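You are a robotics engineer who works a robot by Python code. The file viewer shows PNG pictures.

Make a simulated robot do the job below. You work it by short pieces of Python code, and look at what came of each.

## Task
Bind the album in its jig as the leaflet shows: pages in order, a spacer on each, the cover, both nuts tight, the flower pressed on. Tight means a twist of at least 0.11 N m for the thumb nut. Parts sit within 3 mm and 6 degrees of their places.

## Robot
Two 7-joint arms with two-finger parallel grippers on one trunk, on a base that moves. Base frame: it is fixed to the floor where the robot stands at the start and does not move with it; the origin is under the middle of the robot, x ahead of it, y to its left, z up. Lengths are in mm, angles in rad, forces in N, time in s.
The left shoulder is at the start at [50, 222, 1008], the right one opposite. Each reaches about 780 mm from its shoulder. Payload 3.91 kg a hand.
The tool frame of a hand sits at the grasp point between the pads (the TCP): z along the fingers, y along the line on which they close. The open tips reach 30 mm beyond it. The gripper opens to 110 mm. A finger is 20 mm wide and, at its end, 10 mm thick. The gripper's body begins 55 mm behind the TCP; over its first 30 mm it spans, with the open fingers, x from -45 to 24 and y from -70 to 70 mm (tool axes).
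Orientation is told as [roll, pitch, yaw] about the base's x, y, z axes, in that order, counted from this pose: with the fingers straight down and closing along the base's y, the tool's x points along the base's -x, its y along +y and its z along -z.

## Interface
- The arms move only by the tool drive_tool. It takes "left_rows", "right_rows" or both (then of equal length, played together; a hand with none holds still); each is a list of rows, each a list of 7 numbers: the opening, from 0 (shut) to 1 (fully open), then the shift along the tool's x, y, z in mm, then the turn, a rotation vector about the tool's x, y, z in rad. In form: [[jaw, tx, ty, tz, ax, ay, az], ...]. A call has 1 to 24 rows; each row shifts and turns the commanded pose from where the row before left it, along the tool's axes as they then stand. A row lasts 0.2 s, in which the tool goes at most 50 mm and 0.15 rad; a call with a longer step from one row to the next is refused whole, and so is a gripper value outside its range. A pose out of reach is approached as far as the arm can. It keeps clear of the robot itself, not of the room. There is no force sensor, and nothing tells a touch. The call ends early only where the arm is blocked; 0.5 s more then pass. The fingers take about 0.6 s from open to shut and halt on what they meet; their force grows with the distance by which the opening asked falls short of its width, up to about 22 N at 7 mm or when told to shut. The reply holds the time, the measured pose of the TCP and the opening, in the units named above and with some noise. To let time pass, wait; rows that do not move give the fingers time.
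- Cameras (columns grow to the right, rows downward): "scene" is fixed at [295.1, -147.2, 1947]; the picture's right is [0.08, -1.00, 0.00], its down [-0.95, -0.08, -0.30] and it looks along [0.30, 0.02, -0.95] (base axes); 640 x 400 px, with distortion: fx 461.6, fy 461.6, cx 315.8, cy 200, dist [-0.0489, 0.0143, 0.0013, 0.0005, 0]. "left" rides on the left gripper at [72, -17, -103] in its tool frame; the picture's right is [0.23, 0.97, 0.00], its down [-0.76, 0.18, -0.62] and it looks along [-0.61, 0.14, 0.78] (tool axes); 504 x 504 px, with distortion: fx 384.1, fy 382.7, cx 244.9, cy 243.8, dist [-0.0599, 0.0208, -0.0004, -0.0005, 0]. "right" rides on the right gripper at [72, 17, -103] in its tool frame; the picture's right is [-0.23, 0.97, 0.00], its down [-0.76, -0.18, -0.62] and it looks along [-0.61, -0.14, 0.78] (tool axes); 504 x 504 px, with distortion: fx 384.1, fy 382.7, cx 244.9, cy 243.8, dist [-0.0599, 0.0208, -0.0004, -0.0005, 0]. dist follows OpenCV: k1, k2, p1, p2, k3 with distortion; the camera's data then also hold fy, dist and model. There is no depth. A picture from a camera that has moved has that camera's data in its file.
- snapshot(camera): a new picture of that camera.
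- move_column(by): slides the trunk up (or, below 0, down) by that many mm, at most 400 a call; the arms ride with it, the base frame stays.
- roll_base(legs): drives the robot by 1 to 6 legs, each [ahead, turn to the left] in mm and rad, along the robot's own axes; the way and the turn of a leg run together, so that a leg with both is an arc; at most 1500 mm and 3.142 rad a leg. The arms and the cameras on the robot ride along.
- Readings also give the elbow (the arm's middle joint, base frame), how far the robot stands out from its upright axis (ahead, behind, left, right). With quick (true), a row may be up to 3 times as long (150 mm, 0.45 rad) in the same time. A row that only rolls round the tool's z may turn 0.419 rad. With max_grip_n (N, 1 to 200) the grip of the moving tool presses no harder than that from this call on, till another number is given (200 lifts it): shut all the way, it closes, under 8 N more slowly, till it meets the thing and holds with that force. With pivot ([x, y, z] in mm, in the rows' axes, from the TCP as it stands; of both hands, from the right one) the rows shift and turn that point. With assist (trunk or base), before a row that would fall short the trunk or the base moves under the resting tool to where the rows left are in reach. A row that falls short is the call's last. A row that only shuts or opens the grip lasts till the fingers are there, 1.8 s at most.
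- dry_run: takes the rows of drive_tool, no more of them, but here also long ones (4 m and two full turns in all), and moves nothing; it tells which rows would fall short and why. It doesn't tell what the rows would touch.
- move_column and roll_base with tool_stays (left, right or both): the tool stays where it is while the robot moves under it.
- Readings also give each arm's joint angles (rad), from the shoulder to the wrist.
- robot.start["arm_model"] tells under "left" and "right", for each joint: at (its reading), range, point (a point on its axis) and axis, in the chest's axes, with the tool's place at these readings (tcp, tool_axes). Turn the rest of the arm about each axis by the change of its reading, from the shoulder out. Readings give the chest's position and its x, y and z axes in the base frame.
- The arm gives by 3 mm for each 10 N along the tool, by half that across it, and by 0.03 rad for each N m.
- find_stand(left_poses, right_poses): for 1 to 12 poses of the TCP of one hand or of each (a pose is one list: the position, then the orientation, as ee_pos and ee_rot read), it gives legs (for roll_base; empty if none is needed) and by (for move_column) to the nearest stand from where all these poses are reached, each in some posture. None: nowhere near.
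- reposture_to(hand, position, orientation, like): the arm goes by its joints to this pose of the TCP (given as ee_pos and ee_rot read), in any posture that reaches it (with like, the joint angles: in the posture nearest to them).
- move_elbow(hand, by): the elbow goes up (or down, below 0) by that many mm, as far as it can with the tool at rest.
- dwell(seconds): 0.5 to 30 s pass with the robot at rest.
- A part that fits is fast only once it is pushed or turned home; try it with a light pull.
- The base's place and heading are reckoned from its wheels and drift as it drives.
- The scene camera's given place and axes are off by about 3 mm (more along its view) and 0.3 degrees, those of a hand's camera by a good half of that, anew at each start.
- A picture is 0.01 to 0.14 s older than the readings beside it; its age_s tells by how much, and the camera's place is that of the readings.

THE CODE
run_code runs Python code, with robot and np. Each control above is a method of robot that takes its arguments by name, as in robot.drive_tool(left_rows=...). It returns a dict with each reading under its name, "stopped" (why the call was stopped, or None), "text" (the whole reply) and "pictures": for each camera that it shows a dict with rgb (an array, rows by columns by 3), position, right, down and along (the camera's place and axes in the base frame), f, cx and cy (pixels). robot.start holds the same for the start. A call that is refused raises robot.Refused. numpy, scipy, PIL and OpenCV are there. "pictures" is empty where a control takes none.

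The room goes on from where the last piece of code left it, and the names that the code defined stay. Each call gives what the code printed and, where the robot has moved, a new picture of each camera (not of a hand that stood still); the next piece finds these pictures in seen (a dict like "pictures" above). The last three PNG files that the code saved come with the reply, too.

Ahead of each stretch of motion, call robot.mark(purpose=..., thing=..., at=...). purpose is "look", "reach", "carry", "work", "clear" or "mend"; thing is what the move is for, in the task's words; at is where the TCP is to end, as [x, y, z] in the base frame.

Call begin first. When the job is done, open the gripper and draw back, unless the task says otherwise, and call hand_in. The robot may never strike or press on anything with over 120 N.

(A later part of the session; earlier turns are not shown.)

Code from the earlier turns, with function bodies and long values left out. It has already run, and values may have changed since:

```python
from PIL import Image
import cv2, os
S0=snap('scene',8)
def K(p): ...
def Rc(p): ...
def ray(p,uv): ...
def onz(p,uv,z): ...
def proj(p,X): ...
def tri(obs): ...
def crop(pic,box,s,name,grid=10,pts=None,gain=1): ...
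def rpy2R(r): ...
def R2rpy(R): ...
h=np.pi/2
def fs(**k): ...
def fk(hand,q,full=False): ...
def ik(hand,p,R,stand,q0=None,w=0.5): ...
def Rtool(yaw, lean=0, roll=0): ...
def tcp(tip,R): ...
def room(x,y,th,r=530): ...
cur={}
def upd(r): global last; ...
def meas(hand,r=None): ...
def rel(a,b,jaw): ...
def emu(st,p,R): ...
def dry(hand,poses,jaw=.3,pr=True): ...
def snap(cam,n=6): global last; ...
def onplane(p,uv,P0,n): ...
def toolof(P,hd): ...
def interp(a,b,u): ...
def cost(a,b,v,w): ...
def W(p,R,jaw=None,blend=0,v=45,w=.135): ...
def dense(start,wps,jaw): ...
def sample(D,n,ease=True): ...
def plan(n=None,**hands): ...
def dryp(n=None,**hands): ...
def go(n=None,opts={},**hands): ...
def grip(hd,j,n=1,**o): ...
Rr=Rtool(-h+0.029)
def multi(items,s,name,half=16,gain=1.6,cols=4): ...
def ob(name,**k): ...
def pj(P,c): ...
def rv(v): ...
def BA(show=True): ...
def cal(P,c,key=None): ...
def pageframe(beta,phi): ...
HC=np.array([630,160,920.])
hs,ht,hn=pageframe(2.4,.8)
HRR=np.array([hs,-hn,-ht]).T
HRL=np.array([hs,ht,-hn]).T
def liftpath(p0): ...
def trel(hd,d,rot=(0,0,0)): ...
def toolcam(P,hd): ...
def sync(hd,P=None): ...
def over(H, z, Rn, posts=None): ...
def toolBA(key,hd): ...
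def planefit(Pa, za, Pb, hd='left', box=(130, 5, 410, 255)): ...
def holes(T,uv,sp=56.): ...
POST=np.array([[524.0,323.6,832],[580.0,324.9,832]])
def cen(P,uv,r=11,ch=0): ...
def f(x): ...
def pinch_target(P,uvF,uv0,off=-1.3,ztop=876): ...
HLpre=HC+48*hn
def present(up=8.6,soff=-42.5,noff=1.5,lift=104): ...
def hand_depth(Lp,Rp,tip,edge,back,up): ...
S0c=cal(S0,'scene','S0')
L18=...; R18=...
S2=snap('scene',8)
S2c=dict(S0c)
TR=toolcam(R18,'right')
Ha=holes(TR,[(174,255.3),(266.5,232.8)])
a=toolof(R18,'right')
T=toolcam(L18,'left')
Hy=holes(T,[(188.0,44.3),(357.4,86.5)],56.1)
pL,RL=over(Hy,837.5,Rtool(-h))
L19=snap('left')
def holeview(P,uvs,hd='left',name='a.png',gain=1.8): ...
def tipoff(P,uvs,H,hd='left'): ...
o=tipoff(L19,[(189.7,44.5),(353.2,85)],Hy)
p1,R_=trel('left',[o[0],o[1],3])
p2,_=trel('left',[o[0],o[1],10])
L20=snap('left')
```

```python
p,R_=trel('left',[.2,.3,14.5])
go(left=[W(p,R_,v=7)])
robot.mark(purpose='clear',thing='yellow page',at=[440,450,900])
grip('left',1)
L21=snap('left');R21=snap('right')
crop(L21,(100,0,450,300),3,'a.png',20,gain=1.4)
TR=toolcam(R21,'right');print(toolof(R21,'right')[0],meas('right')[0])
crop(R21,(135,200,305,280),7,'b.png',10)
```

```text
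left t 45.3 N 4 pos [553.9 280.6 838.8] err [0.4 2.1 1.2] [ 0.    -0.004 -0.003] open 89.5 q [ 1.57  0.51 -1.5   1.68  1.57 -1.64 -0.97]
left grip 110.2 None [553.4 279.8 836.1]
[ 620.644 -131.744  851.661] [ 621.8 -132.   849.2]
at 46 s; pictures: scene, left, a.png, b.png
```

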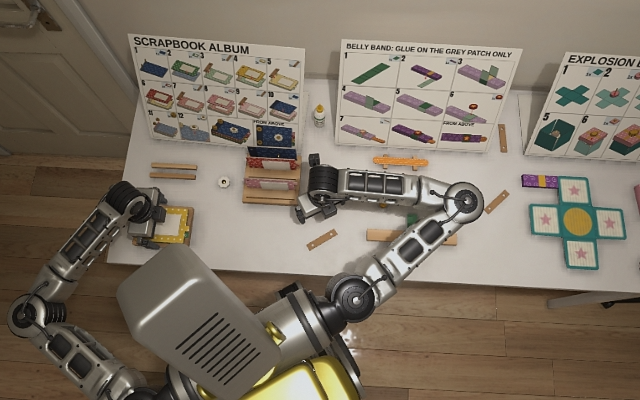

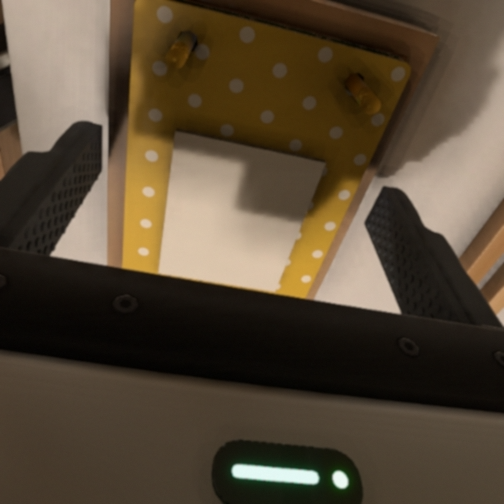

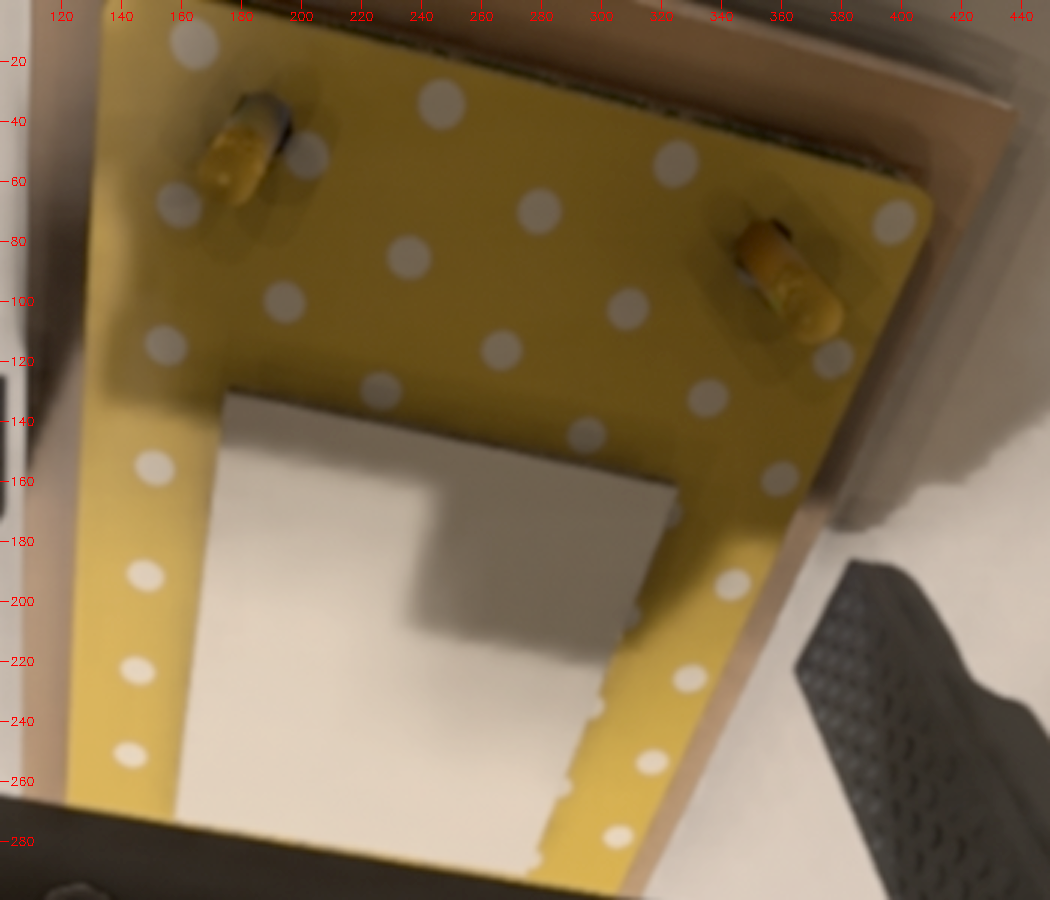

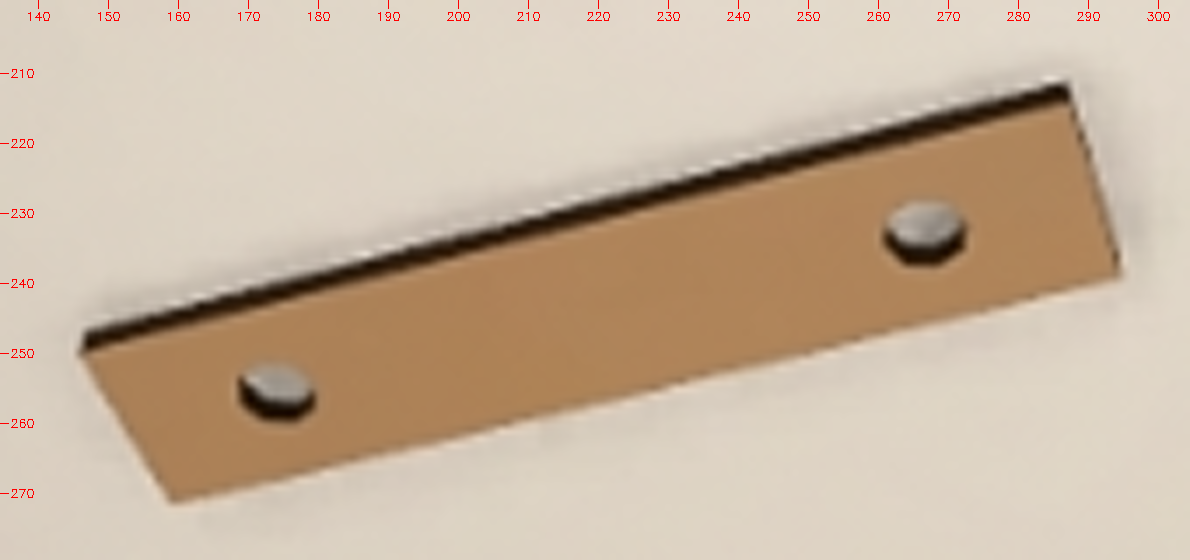

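```python
a=interp(toolof(R21,'right'),meas('right'),.5);HaW=Ha@a[1].T+a[0];cA=HaW.mean(0);d=HaW[1]-HaW[0];RA=Rtool(np.arctan2(d[1],d[0])-h)
cur['right']=interp(cur['right'],a,.5);sync('left',L21)
u=np.array([np.cos(.593),np.sin(.593),0])
robot.mark(purpose='reach',thing='spacer',at=[cA[0],cA[1],838])
LPARK=np.array([440,440,905.])
wL=[W(cur['left'][0]+[0,0,52],cur['left'][1],blend=28,v=35),W(LPARK-u*10,Rtool(-h))]
wR=[W(np.r_[cA[:2],838]+62*u,RA)]
if dryp(right=wR,left=wL):
    go(right=wR,left=wL)
    r=upd(robot.roll_base(legs=[[-62,0]]));print(r['stopped'],r['chest position'])
    for hd in cur: cur[hd]=(cur[hd][0]-62*u,cur[hd][1])
    R22=snap('right');print(toolof(R22,'right')[0],meas('right')[0],cur['right'][0])
    crop(R22,(130,100,380,230),5,'a.png',10)
```

```text
dry 7 every row is in reach
right t 47.8 N 7 pos [ 605.1 -104.2  838. ] err [-1.5 -1.2  0. ] [ 0.002  0.001 -0.001] open 101.3 q [ 1.8   1.33 -1.72  2.46 -1.48  1.57  1.1 ]
left t 47.8 N 7 pos [430.7 430.7 903.9] err [-1.  -3.7 -1.1] [ 0.004  0.001 -0.   ] open 110.2 q [ 1.64  1.03 -1.37  1.79  1.66 -1.81 -1.39]
None [178.5, -84.2, 1011.3]
[ 552.562 -138.935  838.749] [ 552.1 -139.1  837.5] [ 555.23  -137.697  838.   ]
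at 49 s; pictures: scene, right, left, a.png
```

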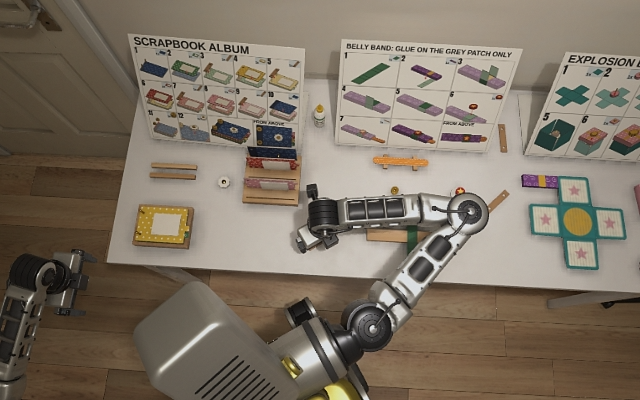

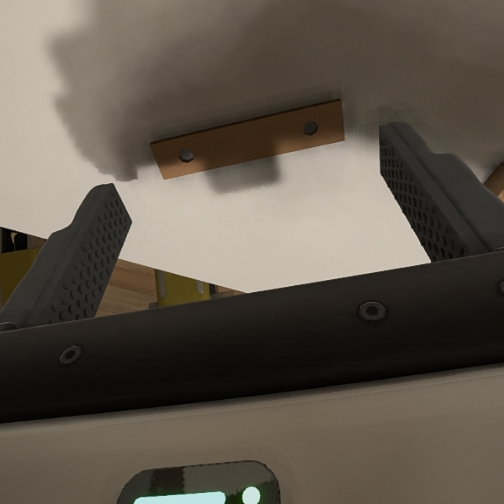

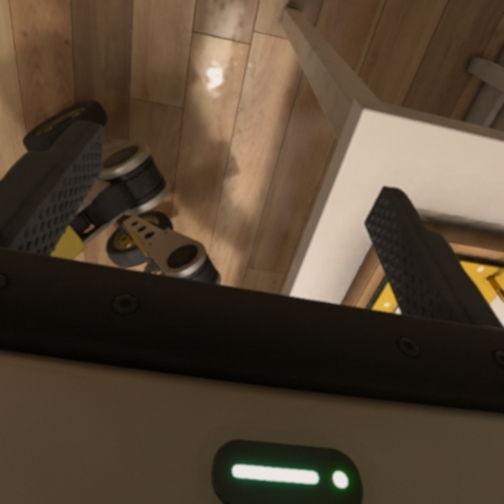

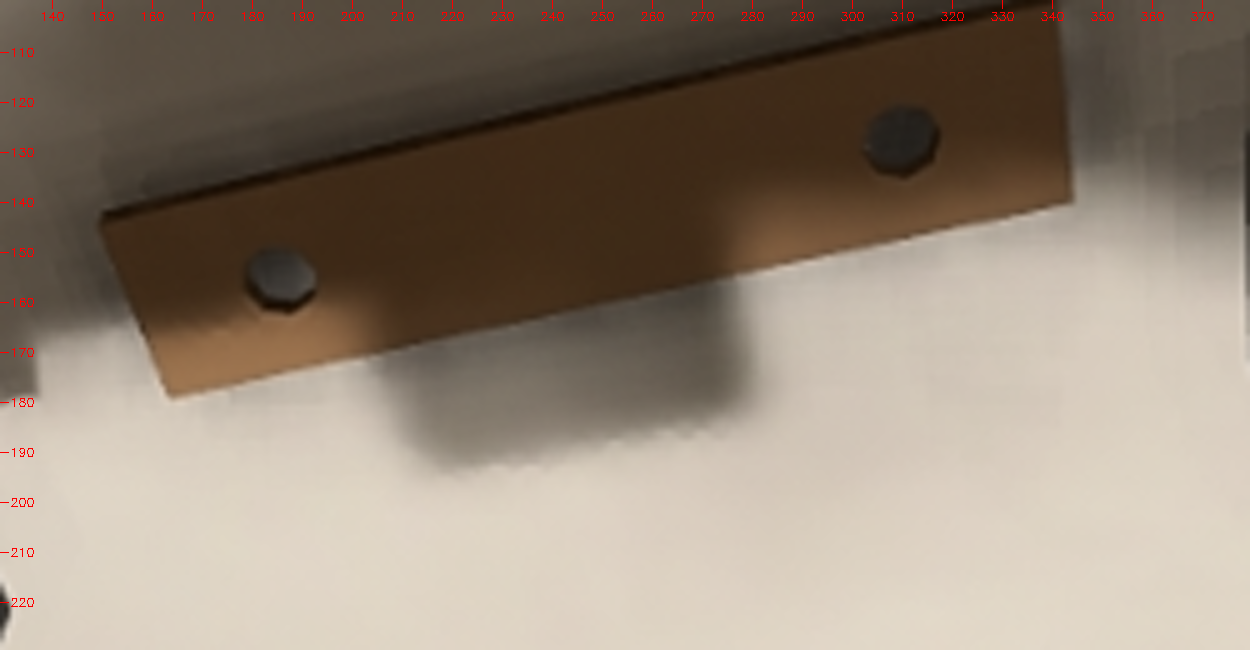

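```python
def refine(P,pts,win=3):
    g=cv2.cvtColor(P['rgb'],cv2.COLOR_RGB2GRAY).astype(np.float32)
    return cv2.cornerSubPix(g,np.array(pts,np.float32).reshape(-1,1,2),(win,win),(-1,-1),(3,40,.01)).reshape(-1,2)
TR=toolcam(R22,'right');Ha=holes(TR,[(185.8,155.6),(309.9,128.2)]);print(Ha)
C=onz(TR,[(149.5,144.3),(163.5,179.3),(344.3,140),(341.5,102.2)],Ha[0,2]);print(C,np.linalg.norm(C-np.roll(C,1,0),axis=1))
b=onplane(TR,[(150.3,141.7),(250,120)],C[0],np.array([1.,0,0]));print('bottom edge',b)
a=interp(toolof(R22,'right'),meas('right'),.5);print(Ha@a[1].T+a[0],R2rpy(a[1]))
multi([(R22,u) for u in [(185.8,155.6),(309.9,128.2),(149.5,144.3),(163.5,179.3),(344.3,140),(341.5,102.2)]],12,'a.png',half=12,gain=2,cols=3)
```

```text
[[  2.283 -26.685  57.411]
 [  2.469  29.315  57.411]]
[[ 11.195 -40.602  57.411]
 [ -6.828 -40.728  57.411]
 [ -6.236  43.41   57.411]
 [ 10.772  43.545  57.411]] [84.148 18.023 84.14  17.009]
bottom edge [[ 11.195 -40.835  60.337]
 [ 11.195   4.903  58.928]]
[[ 538.794 -115.783  780.763]
 [ 571.197 -161.456  780.661]] [-0.002  0.001 -2.528]
at 49 s; pictures: a.png
```

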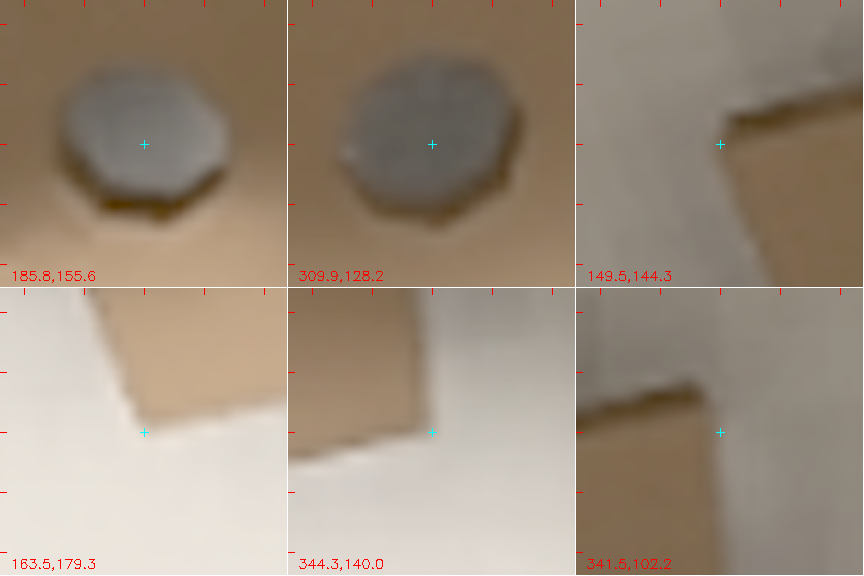

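```python
p1,R_=trel('right',[2.4,1.3,20],[0,0,-.003]);p2,_=trel('right',[2.4,1.3,29.8])
go(right=[W(p1,R_,v=14,jaw=.87),W(p2,R_,v=6)]);R23=snap('right')
TR=toolcam(R23,'right');uv=proj(TR,[[0,-28,27.5],[0,28,27.5]]);print(uv)
multi([(R23,u) for u in uv],14,'a.png',half=18,gain=2.2,cols=2)
crop(R23,(100,110,400,240),4,'b.png',20,gain=1.8)
```

```text
right t 50.2 N 5 pos [ 554.8 -138.2  810.9] err [-3.1 -0.8  2.7] [ 0.001  0.001 -0.005] open 95.5 q [ 1.71  1.32 -1.77  2.46 -1.6   1.5   1.11]
[[175.177 195.05 ]
 [318.08  165.859]]
at 50 s; pictures: scene, right, a.png, b.png
```

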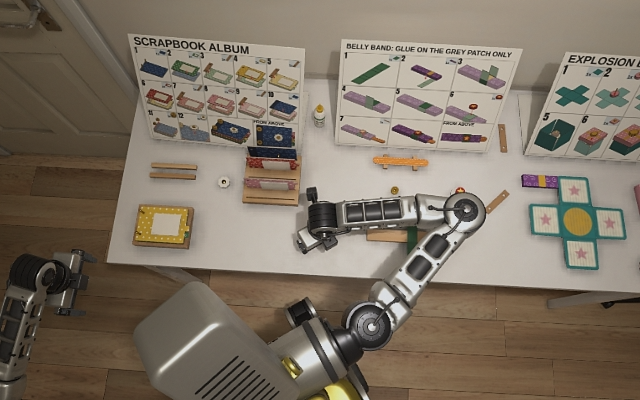

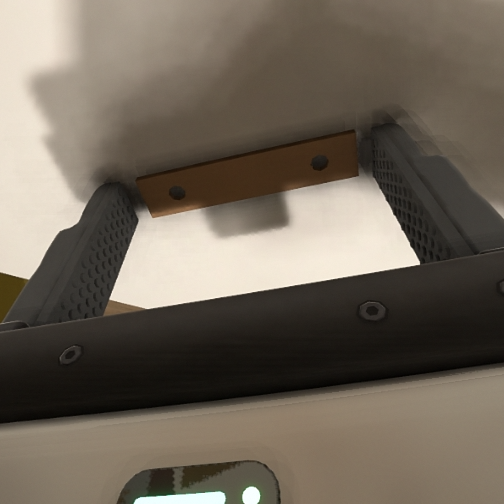

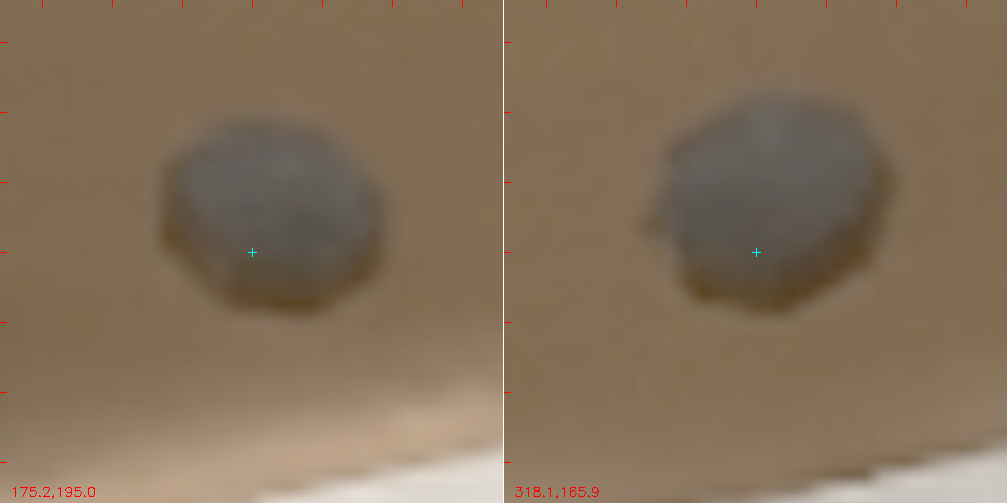

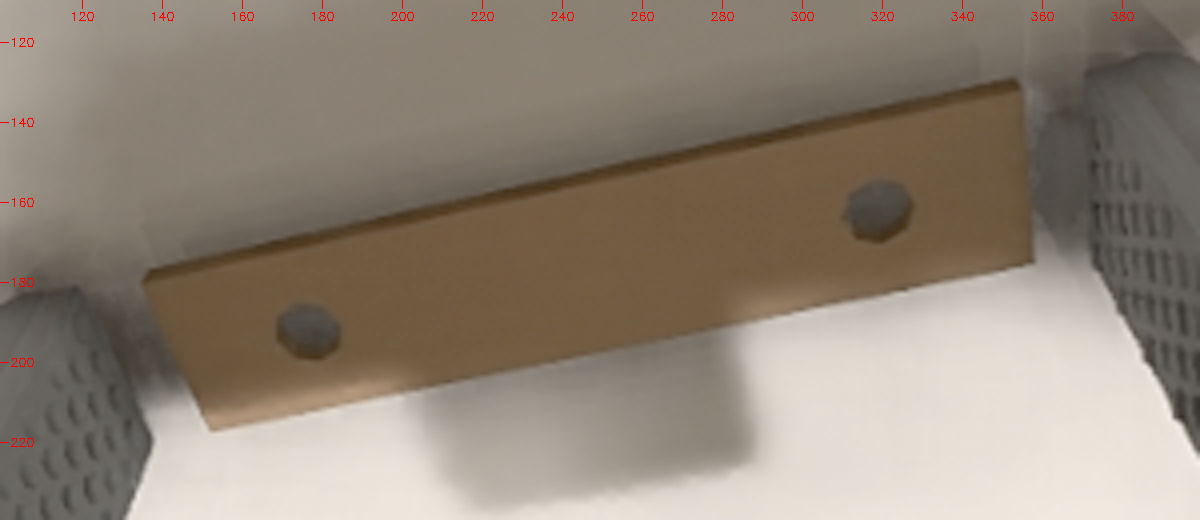

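```python
Ha=holes(TR,[(176.7,192.4),(319.2,162.2)]);print(Ha)
c=holes(TR,[(152.3,217.3),(358,175)],84);print(c); c=holes(TR,[(135.2,179.8),(355,132)],84);print(c)
print(toolof(R23,'right')[0])
```

```text
[[  0.502 -27.333  28.443]
 [  0.905  28.666  28.443]]
[[ -8.757 -41.323  28.882]
 [ -8.023  42.674  28.882]]
[[  9.184 -41.396  29.203]
 [  9.552  42.603  29.203]]
[ 554.699 -137.998  810.067]
at 50 s; pictures: none, as the robot has not moved
```

```python
p,R_=trel('right',[.3,.5,1.8],[0,0,-.006])
go(right=[W(p,R_,v=3)]);grip('right',0,max_grip_n=14)
R24=snap('right');crop(R24,(100,110,400,240),4,'b.png',20,gain=1.8)
```

```text
right t 50.7 N 1 pos [ 554.9 -137.9  810.9] err [-3.6 -0.3  4.5] [ 0.001 -0.001 -0.003] open 95.0 q [ 1.71  1.32 -1.77  2.45 -1.6   1.5   1.1 ]
right grip 83.8 None [ 555.1 -137.7  810.9]
at 52 s; pictures: scene, right, b.png
```

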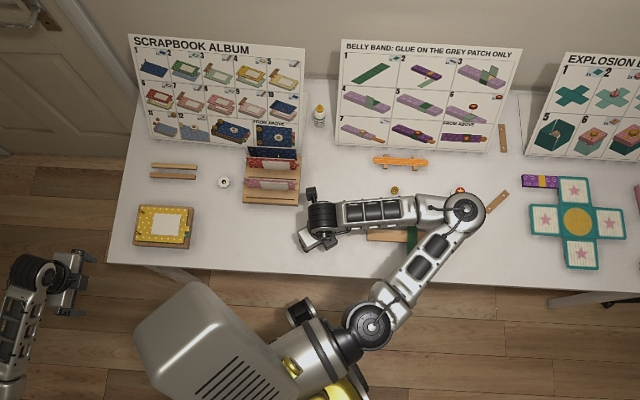

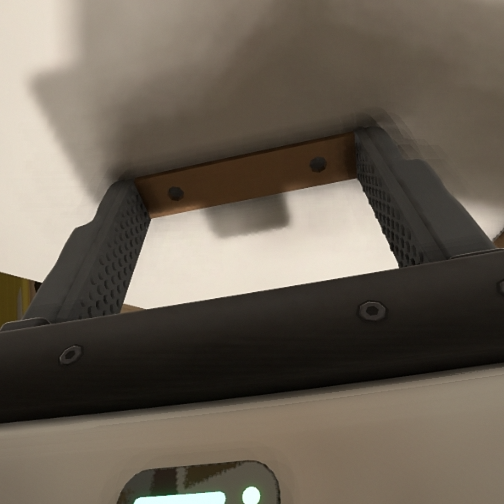

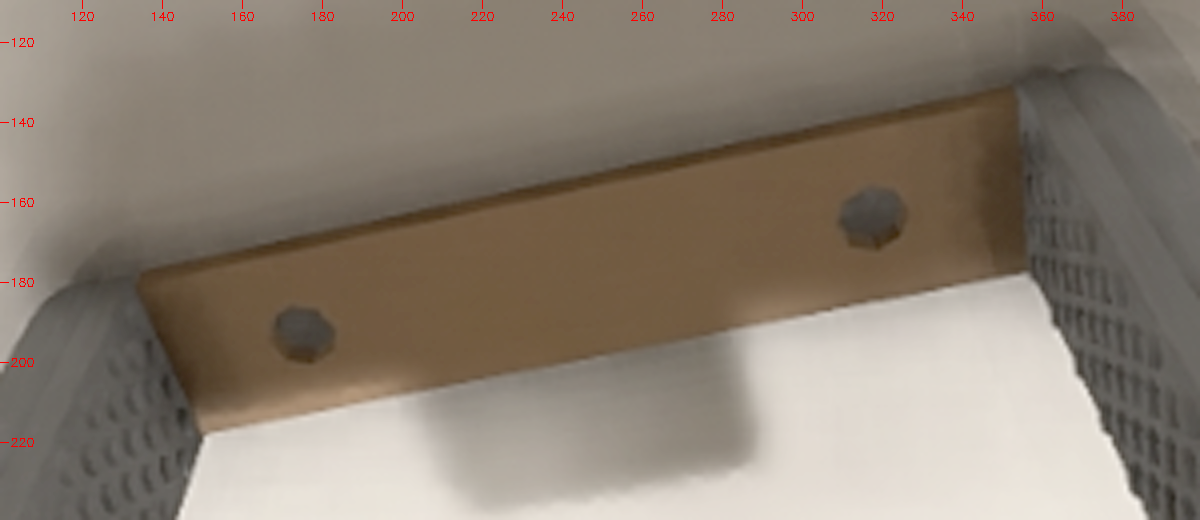

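```python
TR=toolcam(R24,'right');Ha=onz(TR,[(175.3,193.2),(317.7,163.8)],28.3);print(Ha,np.linalg.norm(Ha[0]-Ha[1]))
pR,RR=over(Ha,850,Rtool(-h))
cur['right']=(cur['right'][0]+[-2.5,-.3,0],cur['right'][1])
robot.mark(purpose='carry',thing='spacer',at=list(pR))
p0=cur['right'][0]
wR=[W(p0+[0,2,45],cur['right'][1],blend=30,v=25),W([548,10,895],Rtool(-2.2),blend=80),W(pR-80*u+[0,0,8],RR,blend=10),W(pR-80*u,RR,v=15)]
if dryp(right=wR):
    go(right=wR)
    r=upd(robot.roll_base(legs=[[80,0]]));print(r['stopped'],r['chest position'])
    for hd in cur: cur[hd]=(cur[hd][0]+80*u,cur[hd][1])
    R25=snap('right');L25=snap('left');print(toolof(R25,'right')[0],meas('right')[0],cur['right'][0])
    crop(R25,(110,90,390,230),4,'a.png',10,gain=1.5,pts=proj(cal(R25,'right'),np.r_[POST,POST-[0,0,22.5]]))
```

```text
[[  0.359 -27.943  28.3  ]
 [  0.448  28.03   28.3  ]] 55.97368575608296
dry 13 every row is in reach
right t 54.9 N 13 pos [483.5 277.9 877.5] err [-2.1 -1.2 -0.8] [0.004 0.005 0.001] open 83.8 q [ 1.72 -0.24 -1.6   0.95 -1.41  1.6   0.19]
None [243.0, -40.2, 1012.0]
[549.501 322.389 878.526] [548.  322.7 876.9] [551.965 323.846 878.3  ]
at 56 s; pictures: scene, right, left, a.png
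```

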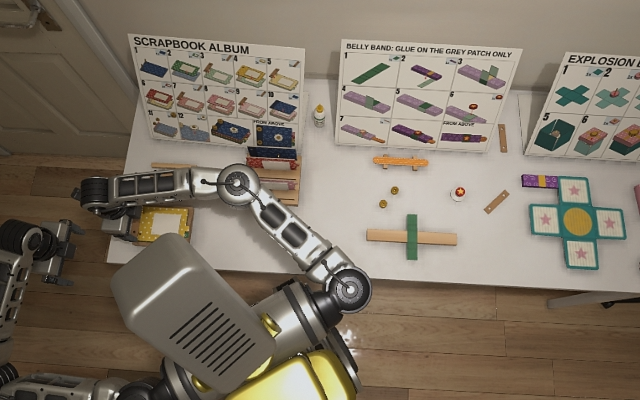

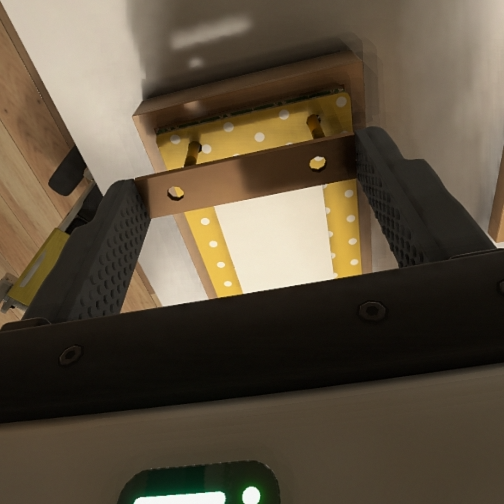

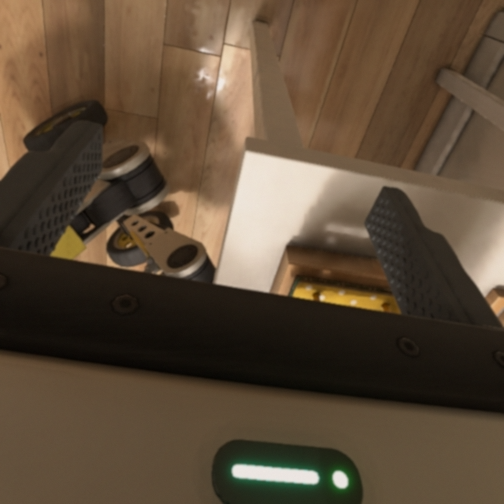

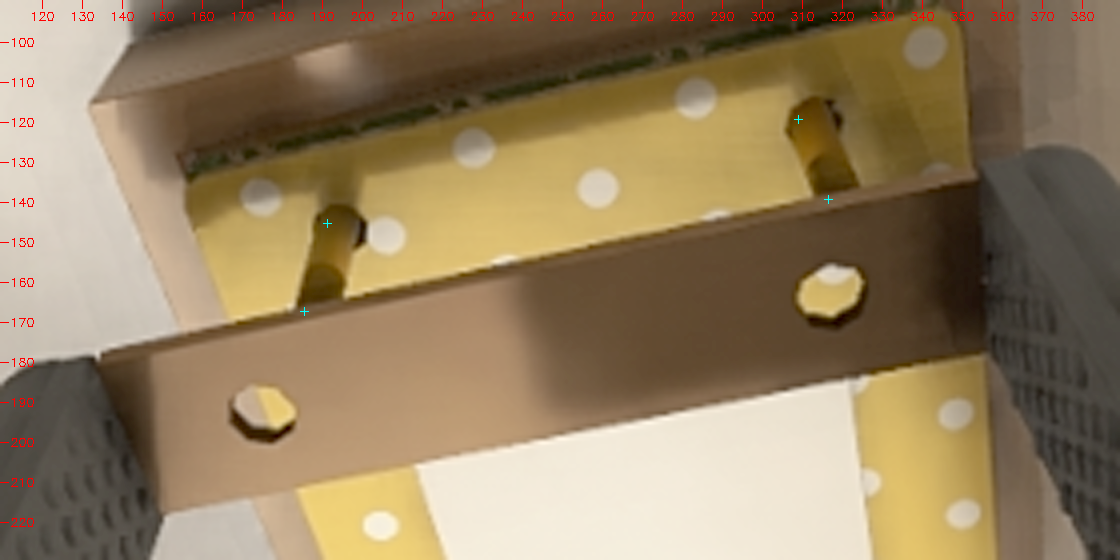

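```python
R25c=cal(R25,'right');X=onz(R25c,[(193.7,146),(312.3,119.7)],809.5);print(X,np.linalg.norm(X[0]-X[1]))
PR=POST+(X.mean(0)-POST.mean(0))*[1,1,0]
TR=toolcam(R25,'right');Ha=onz(TR,[(175.3,192.8),(317.3,163)],28.3)
cur['right']=toolof(R25,'right')
pR,RR=over(Ha,838,Rtool(-h),PR);print(pR-cur['right'][0])
go(right=[W(pR,RR,v=7)]);R26=snap('right');print(toolof(R26,'right')[0]-pR)
crop(R26,(150,115,345,215),6,'a.png',10,gain=1.6,pts=proj(cal(R26,'right'),np.r_[PR,PR-[0,0,22.5]]))
```

```text
[[525.013 323.052 809.5  ]
 [581.435 324.466 809.5  ]] 56.44004905292491
[  3.715   0.699 -12.226]
right t 57.1 N 2 pos [551.9 324.8 863.2] err [-1.3  1.7 -3.1] [ 0.002 -0.002 -0.002] open 83.8 q [ 1.7  -0.24 -1.62  0.94 -1.42  1.58  0.19]
[-2.099  1.142 -0.772]
at 57 s; pictures: scene, right, a.png
```

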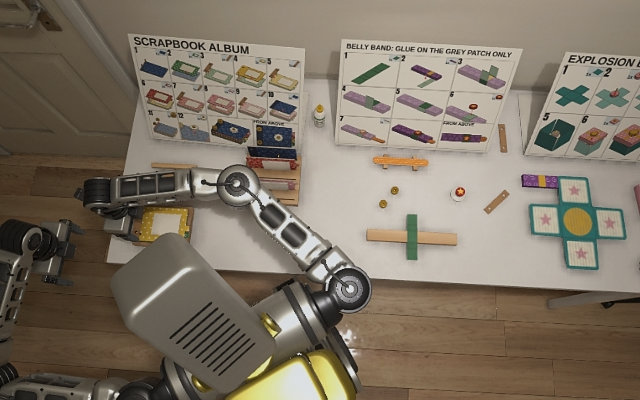

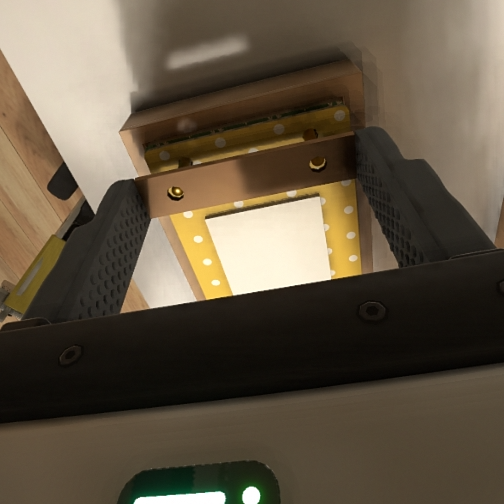

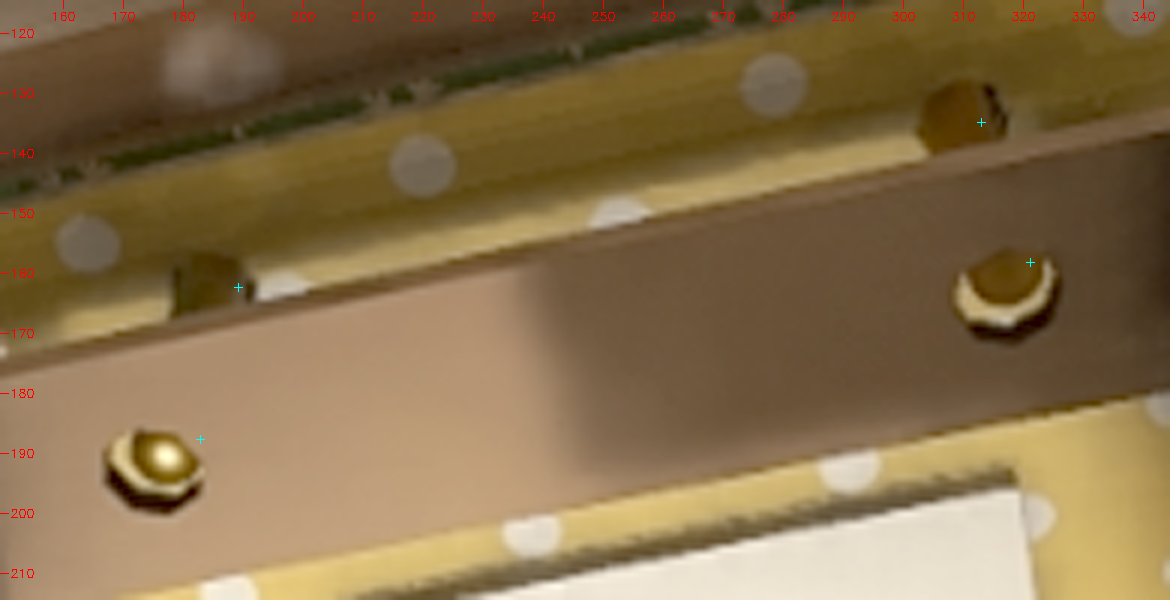

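```python
o=tipoff(R26,[(177,190),(317.5,159.8)],Ha,'right')
for z in (31,32,33): print(z,(onz(TR,[(177,190),(317.5,159.8)],z)-Ha)[:,:2].ravel(),(onz(TR,[(184.5,163),(309,135)],z+22.5)-Ha)[:,:2].ravel())
p1,R_=trel('right',[o[0]*.8,o[1]*.8,1.5]);p2,_=trel('right',[o[0]*.8,o[1]*.8,9])
go(right=[W(p1,R_,v=2),W(p2,R_,v=7.5)]); R27=snap('right')
crop(R27,(150,125,345,225),6,'a.png',10,gain=1.6)
```

```text
tip z in tool 32.36422209124646 offset [-1.095 -0.275 -0.841  0.591]
31 [-0.374  0.177 -0.125  0.468] [0.144 0.557 0.414 0.316]
32 [-0.902 -0.154 -0.65   0.558] [-0.305  0.275 -0.031  0.392]
33 [-1.431 -0.486 -1.174  0.649] [-0.753 -0.006 -0.476  0.468]
right t 58.0 N 2 pos [552.6 323.4 855.2] err [-0.8  1.1 -2.1] [ 0.002  0.    -0.002] open 83.8 q [ 1.68 -0.24 -1.63  0.95 -1.43  1.56  0.19]
at 58 s; pictures: scene, right, a.png
```

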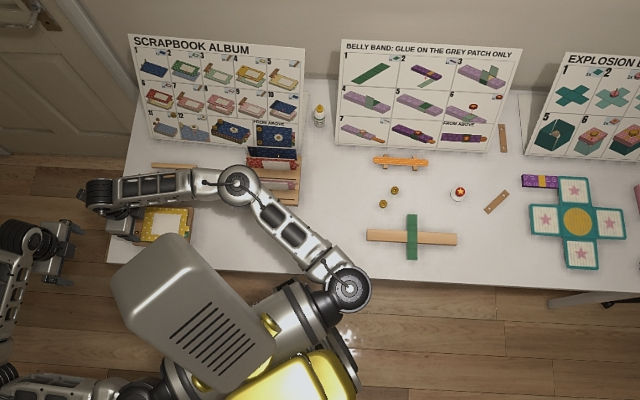

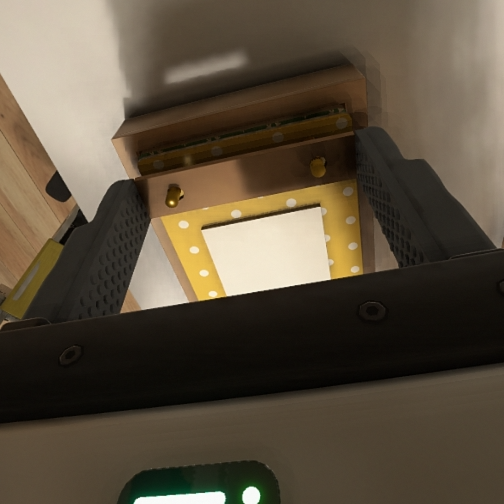

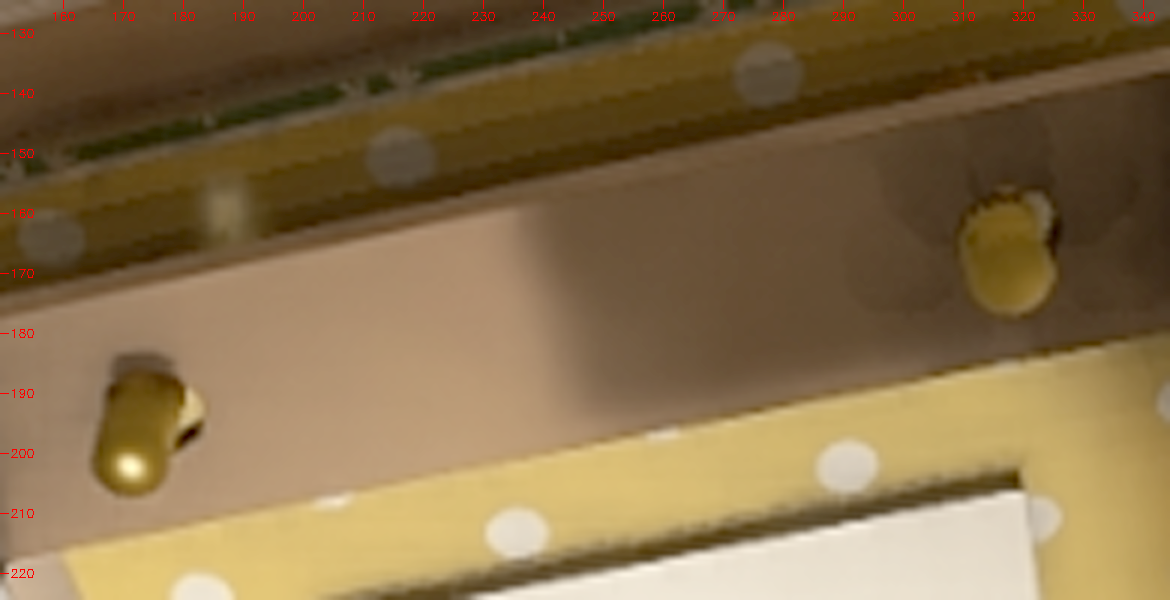

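```python
p,R_=trel('right',[0,-.6,14.5])
go(right=[W(p,R_,v=7)])
robot.mark(purpose='clear',thing='spacer',at=list(p+[0,0,40]))
grip('right',.9)
R28=snap('right');crop(R28,(100,90,400,270),4,'a.png',20,gain=1.4)
```

```text
right t 59.1 N 4 pos [552.8 323.4 840.5] err [ 0.   1.1 -2.3] [ 0.002 -0.002 -0.002] open 83.8 q [ 1.66 -0.24 -1.64  0.96 -1.44  1.54  0.2 ]
right grip 98.6 None [552.8 323.3 840.3]
at 60 s; pictures: scene, right, a.png
```

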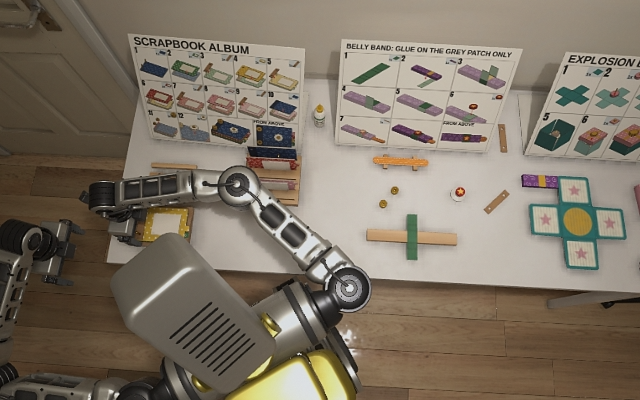

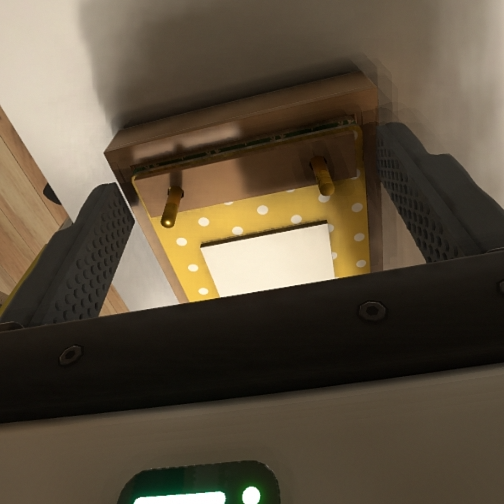

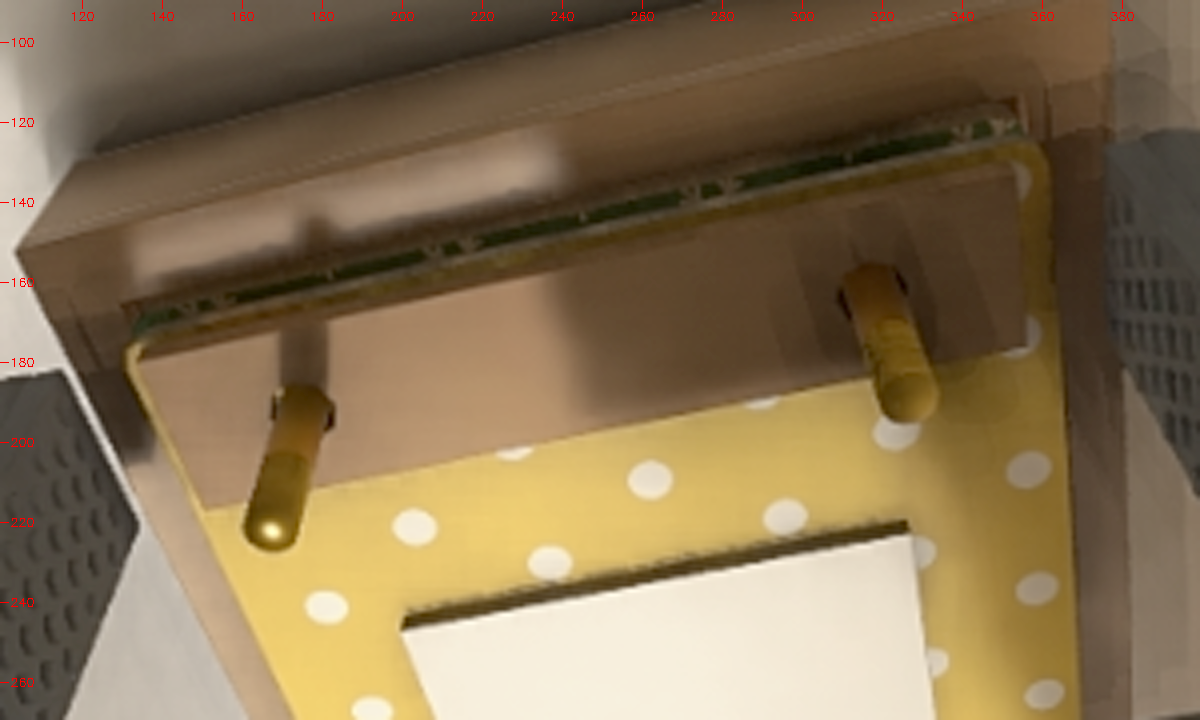

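```python
cur['right']=interp(cur['right'],interp(toolof(R28,'right'),meas('right'),.5),.6)
wR=[W(cur['right'][0]+[0,0,55],cur['right'][1],blend=30,v=35),W([690,110,945],Rr,jaw=.15,blend=70),W([732,-28.5,945],Rr,blend=18),W([732,-28.5,920],Rr,v=15)]
rows,ends,N=plan(right=wR);print([(q[0].round(0).tolist(),j) for q,j in ends['right']]);dryp(right=wR)
```

```text
[([553.0, 323.0, 859.0], 0.9), ([557.0, 316.0, 892.0], 0.9), ([579.0, 282.0, 906.0], 0.15), ([603.0, 246.0, 914.0], 0.15), ([626.0, 209.0, 923.0], 0.15), ([650.0, 173.0, 931.0], 0.15), ([672.0, 135.0, 938.0], 0.15), ([691.0, 96.0, 943.0], 0.15), ([707.0, 55.0, 945.0], 0.15), ([720.0, 13.0, 945.0], 0.15), ([731.0, -25.0, 941.0], 0.15), ([732.0, -28.0, 927.0], 0.15), ([732.0, -28.0, 920.0], 0.15)]
dry 13 every row is in reach
at 60 s; pictures: scene
```

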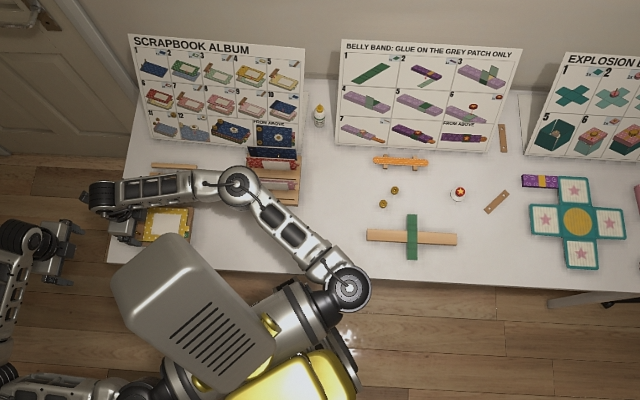

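```python
robot.mark(purpose='reach',thing='red page',at=[732,-28.5,881])
go(right=wR);R29=snap('right');crop(R29,(180,0,340,230),5,'b.png',10,gain=1.4)
```

```text
right t 62.8 N 13 pos [732.8 -29.6 919.4] err [ 0.8 -1.1 -0.6] [ 0.    -0.002  0.002] open 21.5 q [ 1.79  1.04 -1.51  1.89 -1.39  1.77 -0.14]
at 63 s; pictures: scene, right, b.png
```

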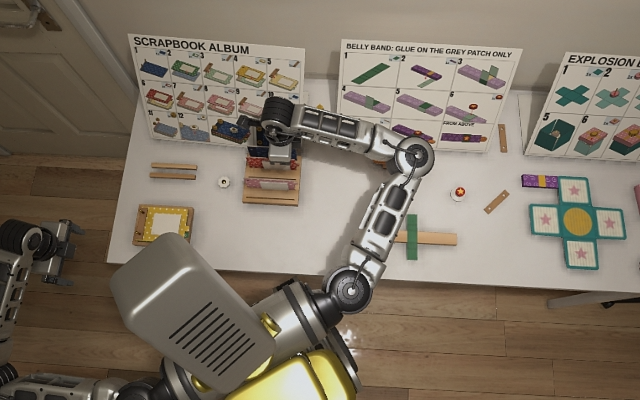

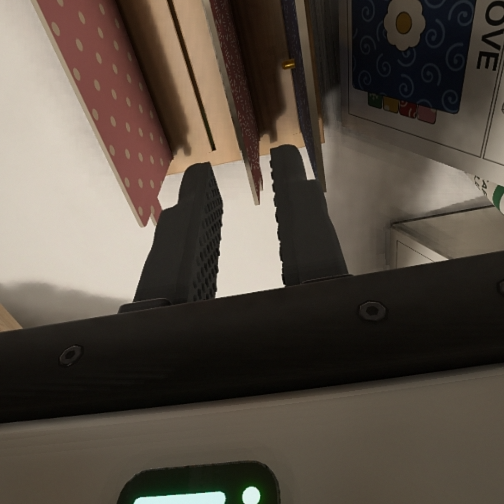

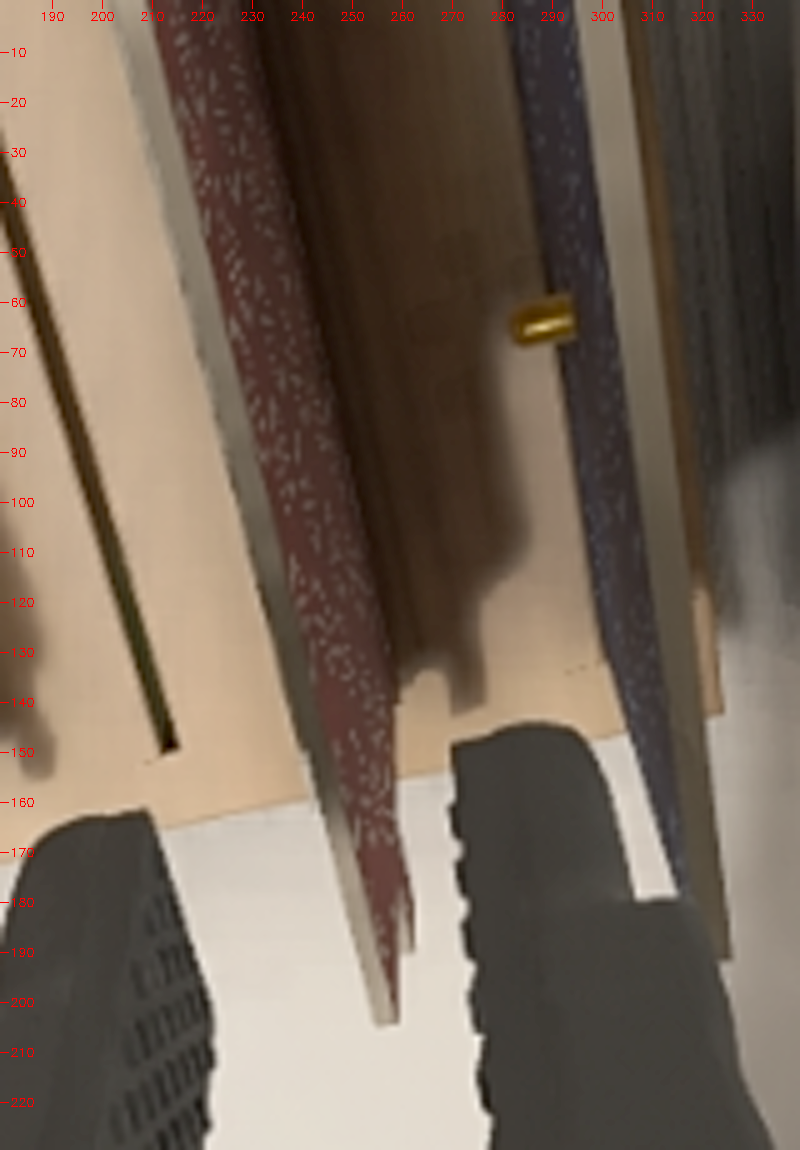

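```python
pt=pinch_target(R29,(257,204.3),(206,0)); a=toolof(R29,'right');print(pt,a[0],cur['right'][0])
cur['right']=interp(cur['right'],a,.6)
wR=[W(pt+[0,0,27],Rr,blend=6,v=12),W(pt-[0,0,1],Rr,v=12)]
wL=[W(HLpre,HRL)]
if dryp(right=wR,left=wL):
    go(right=wR,left=wL); grip('right',0,max_grip_n=200)
```

```text
edge [732.887 -52.374 876.    730.566  29.601 876.   ] yaw 0.02830368487759305
[730.865 -26.884 881.   ] [731.676 -29.852 920.913] [732.  -28.5 920. ]
dry 9 every row is in reach
right t 65.0 N 9 pos [730.4 -25.9 880.4] err [-0.5  1.   0.4] [-0.001 -0.001  0.005] open 16.5 q [ 1.71  1.05 -1.55  1.92 -1.46  1.68 -0.13]
left t 65.0 N 9 pos [605.2 181.4 954.1] err [-0.1 -1.2 -0.3] [0.002 0.003 0.004] open 110.2 q [ 1.49  0.58 -1.21  1.92  1.61 -1.13 -1.57]
right grip 3.8 None [730.6 -25.8 879.9]
at 66 s; pictures: scene, right, left
```

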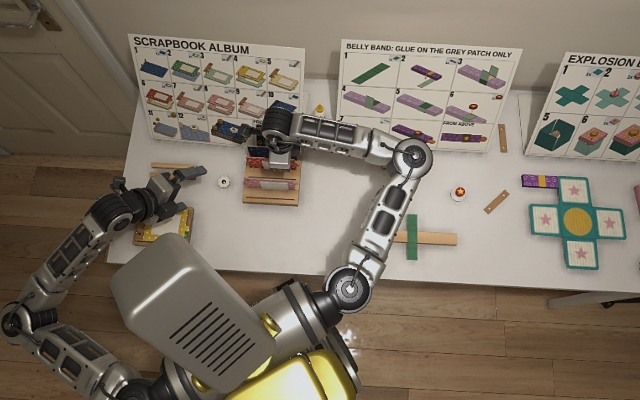

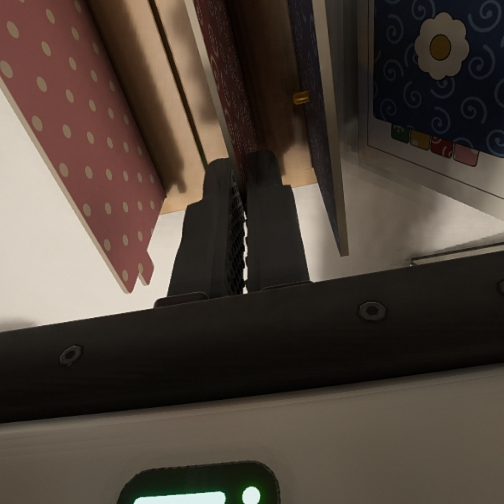

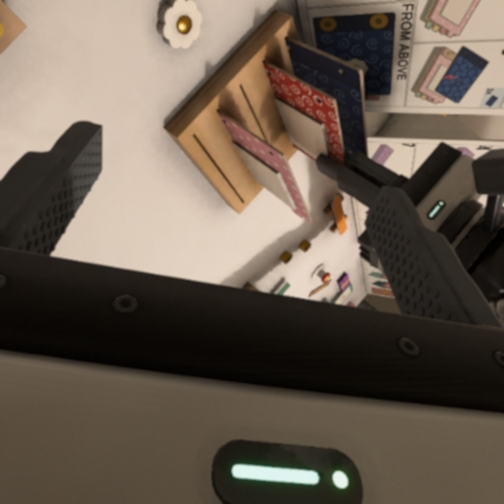

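```python
def present(up,soff=-42.5,noff=1.5,lift=110):
    p0=cur['right'][0];sd=Rr[:,0]; H=HC+soff*hs+(45+up)*ht+noff*hn
    return [W(p0+[0,0,40],Rr,blend=14,v=28),W(p0+55*sd+[0,0,lift],Rr,blend=18),W(H,HRR)]
def clear_over(wps,up,xs):
    D=dense(cur['right'],wps,0);m=1e9
    e=np.array([[x,1.5,up+90] for x in np.linspace(-26,98,60)])
    for (p,R),j,t in D:
        c=e@R.T+p
        for x0 in xs:
            k=(np.abs(c[:,0]-x0)<8)&(c[:,1]<74)&(c[:,1]>-70)
            if k.any(): m=min(m,c[k,2].min()-876)
    return m
wR=present(4.5);print(clear_over(wR,4.5,[674,761]))
robot.mark(purpose='carry',thing='red page',at=list(wR[-1]['p']))
if clear_over(wR,4.5,[674,761])>6 and dryp(right=wR):
    go(right=wR); L30=snap('left');R30=snap('right')
    crop(L30,(115,0,405,290),4,'a.png',20,gain=1.3)
    crop(R30,(120,0,300,200),5,'b.png',20,gain=1.3)
```

```text
9.109999377935992
dry 13 every row is in reach
right t 68.7 N 13 pos [626.4 105.4 954. ] err [-0.3  0.  -1.6] [ 0.001  0.004 -0.001] open 3.8 q [ 1.68  0.91 -1.46  1.84 -0.83  1.22  0.65]
at 69 s; pictures: scene, right, a.png, b.png
```

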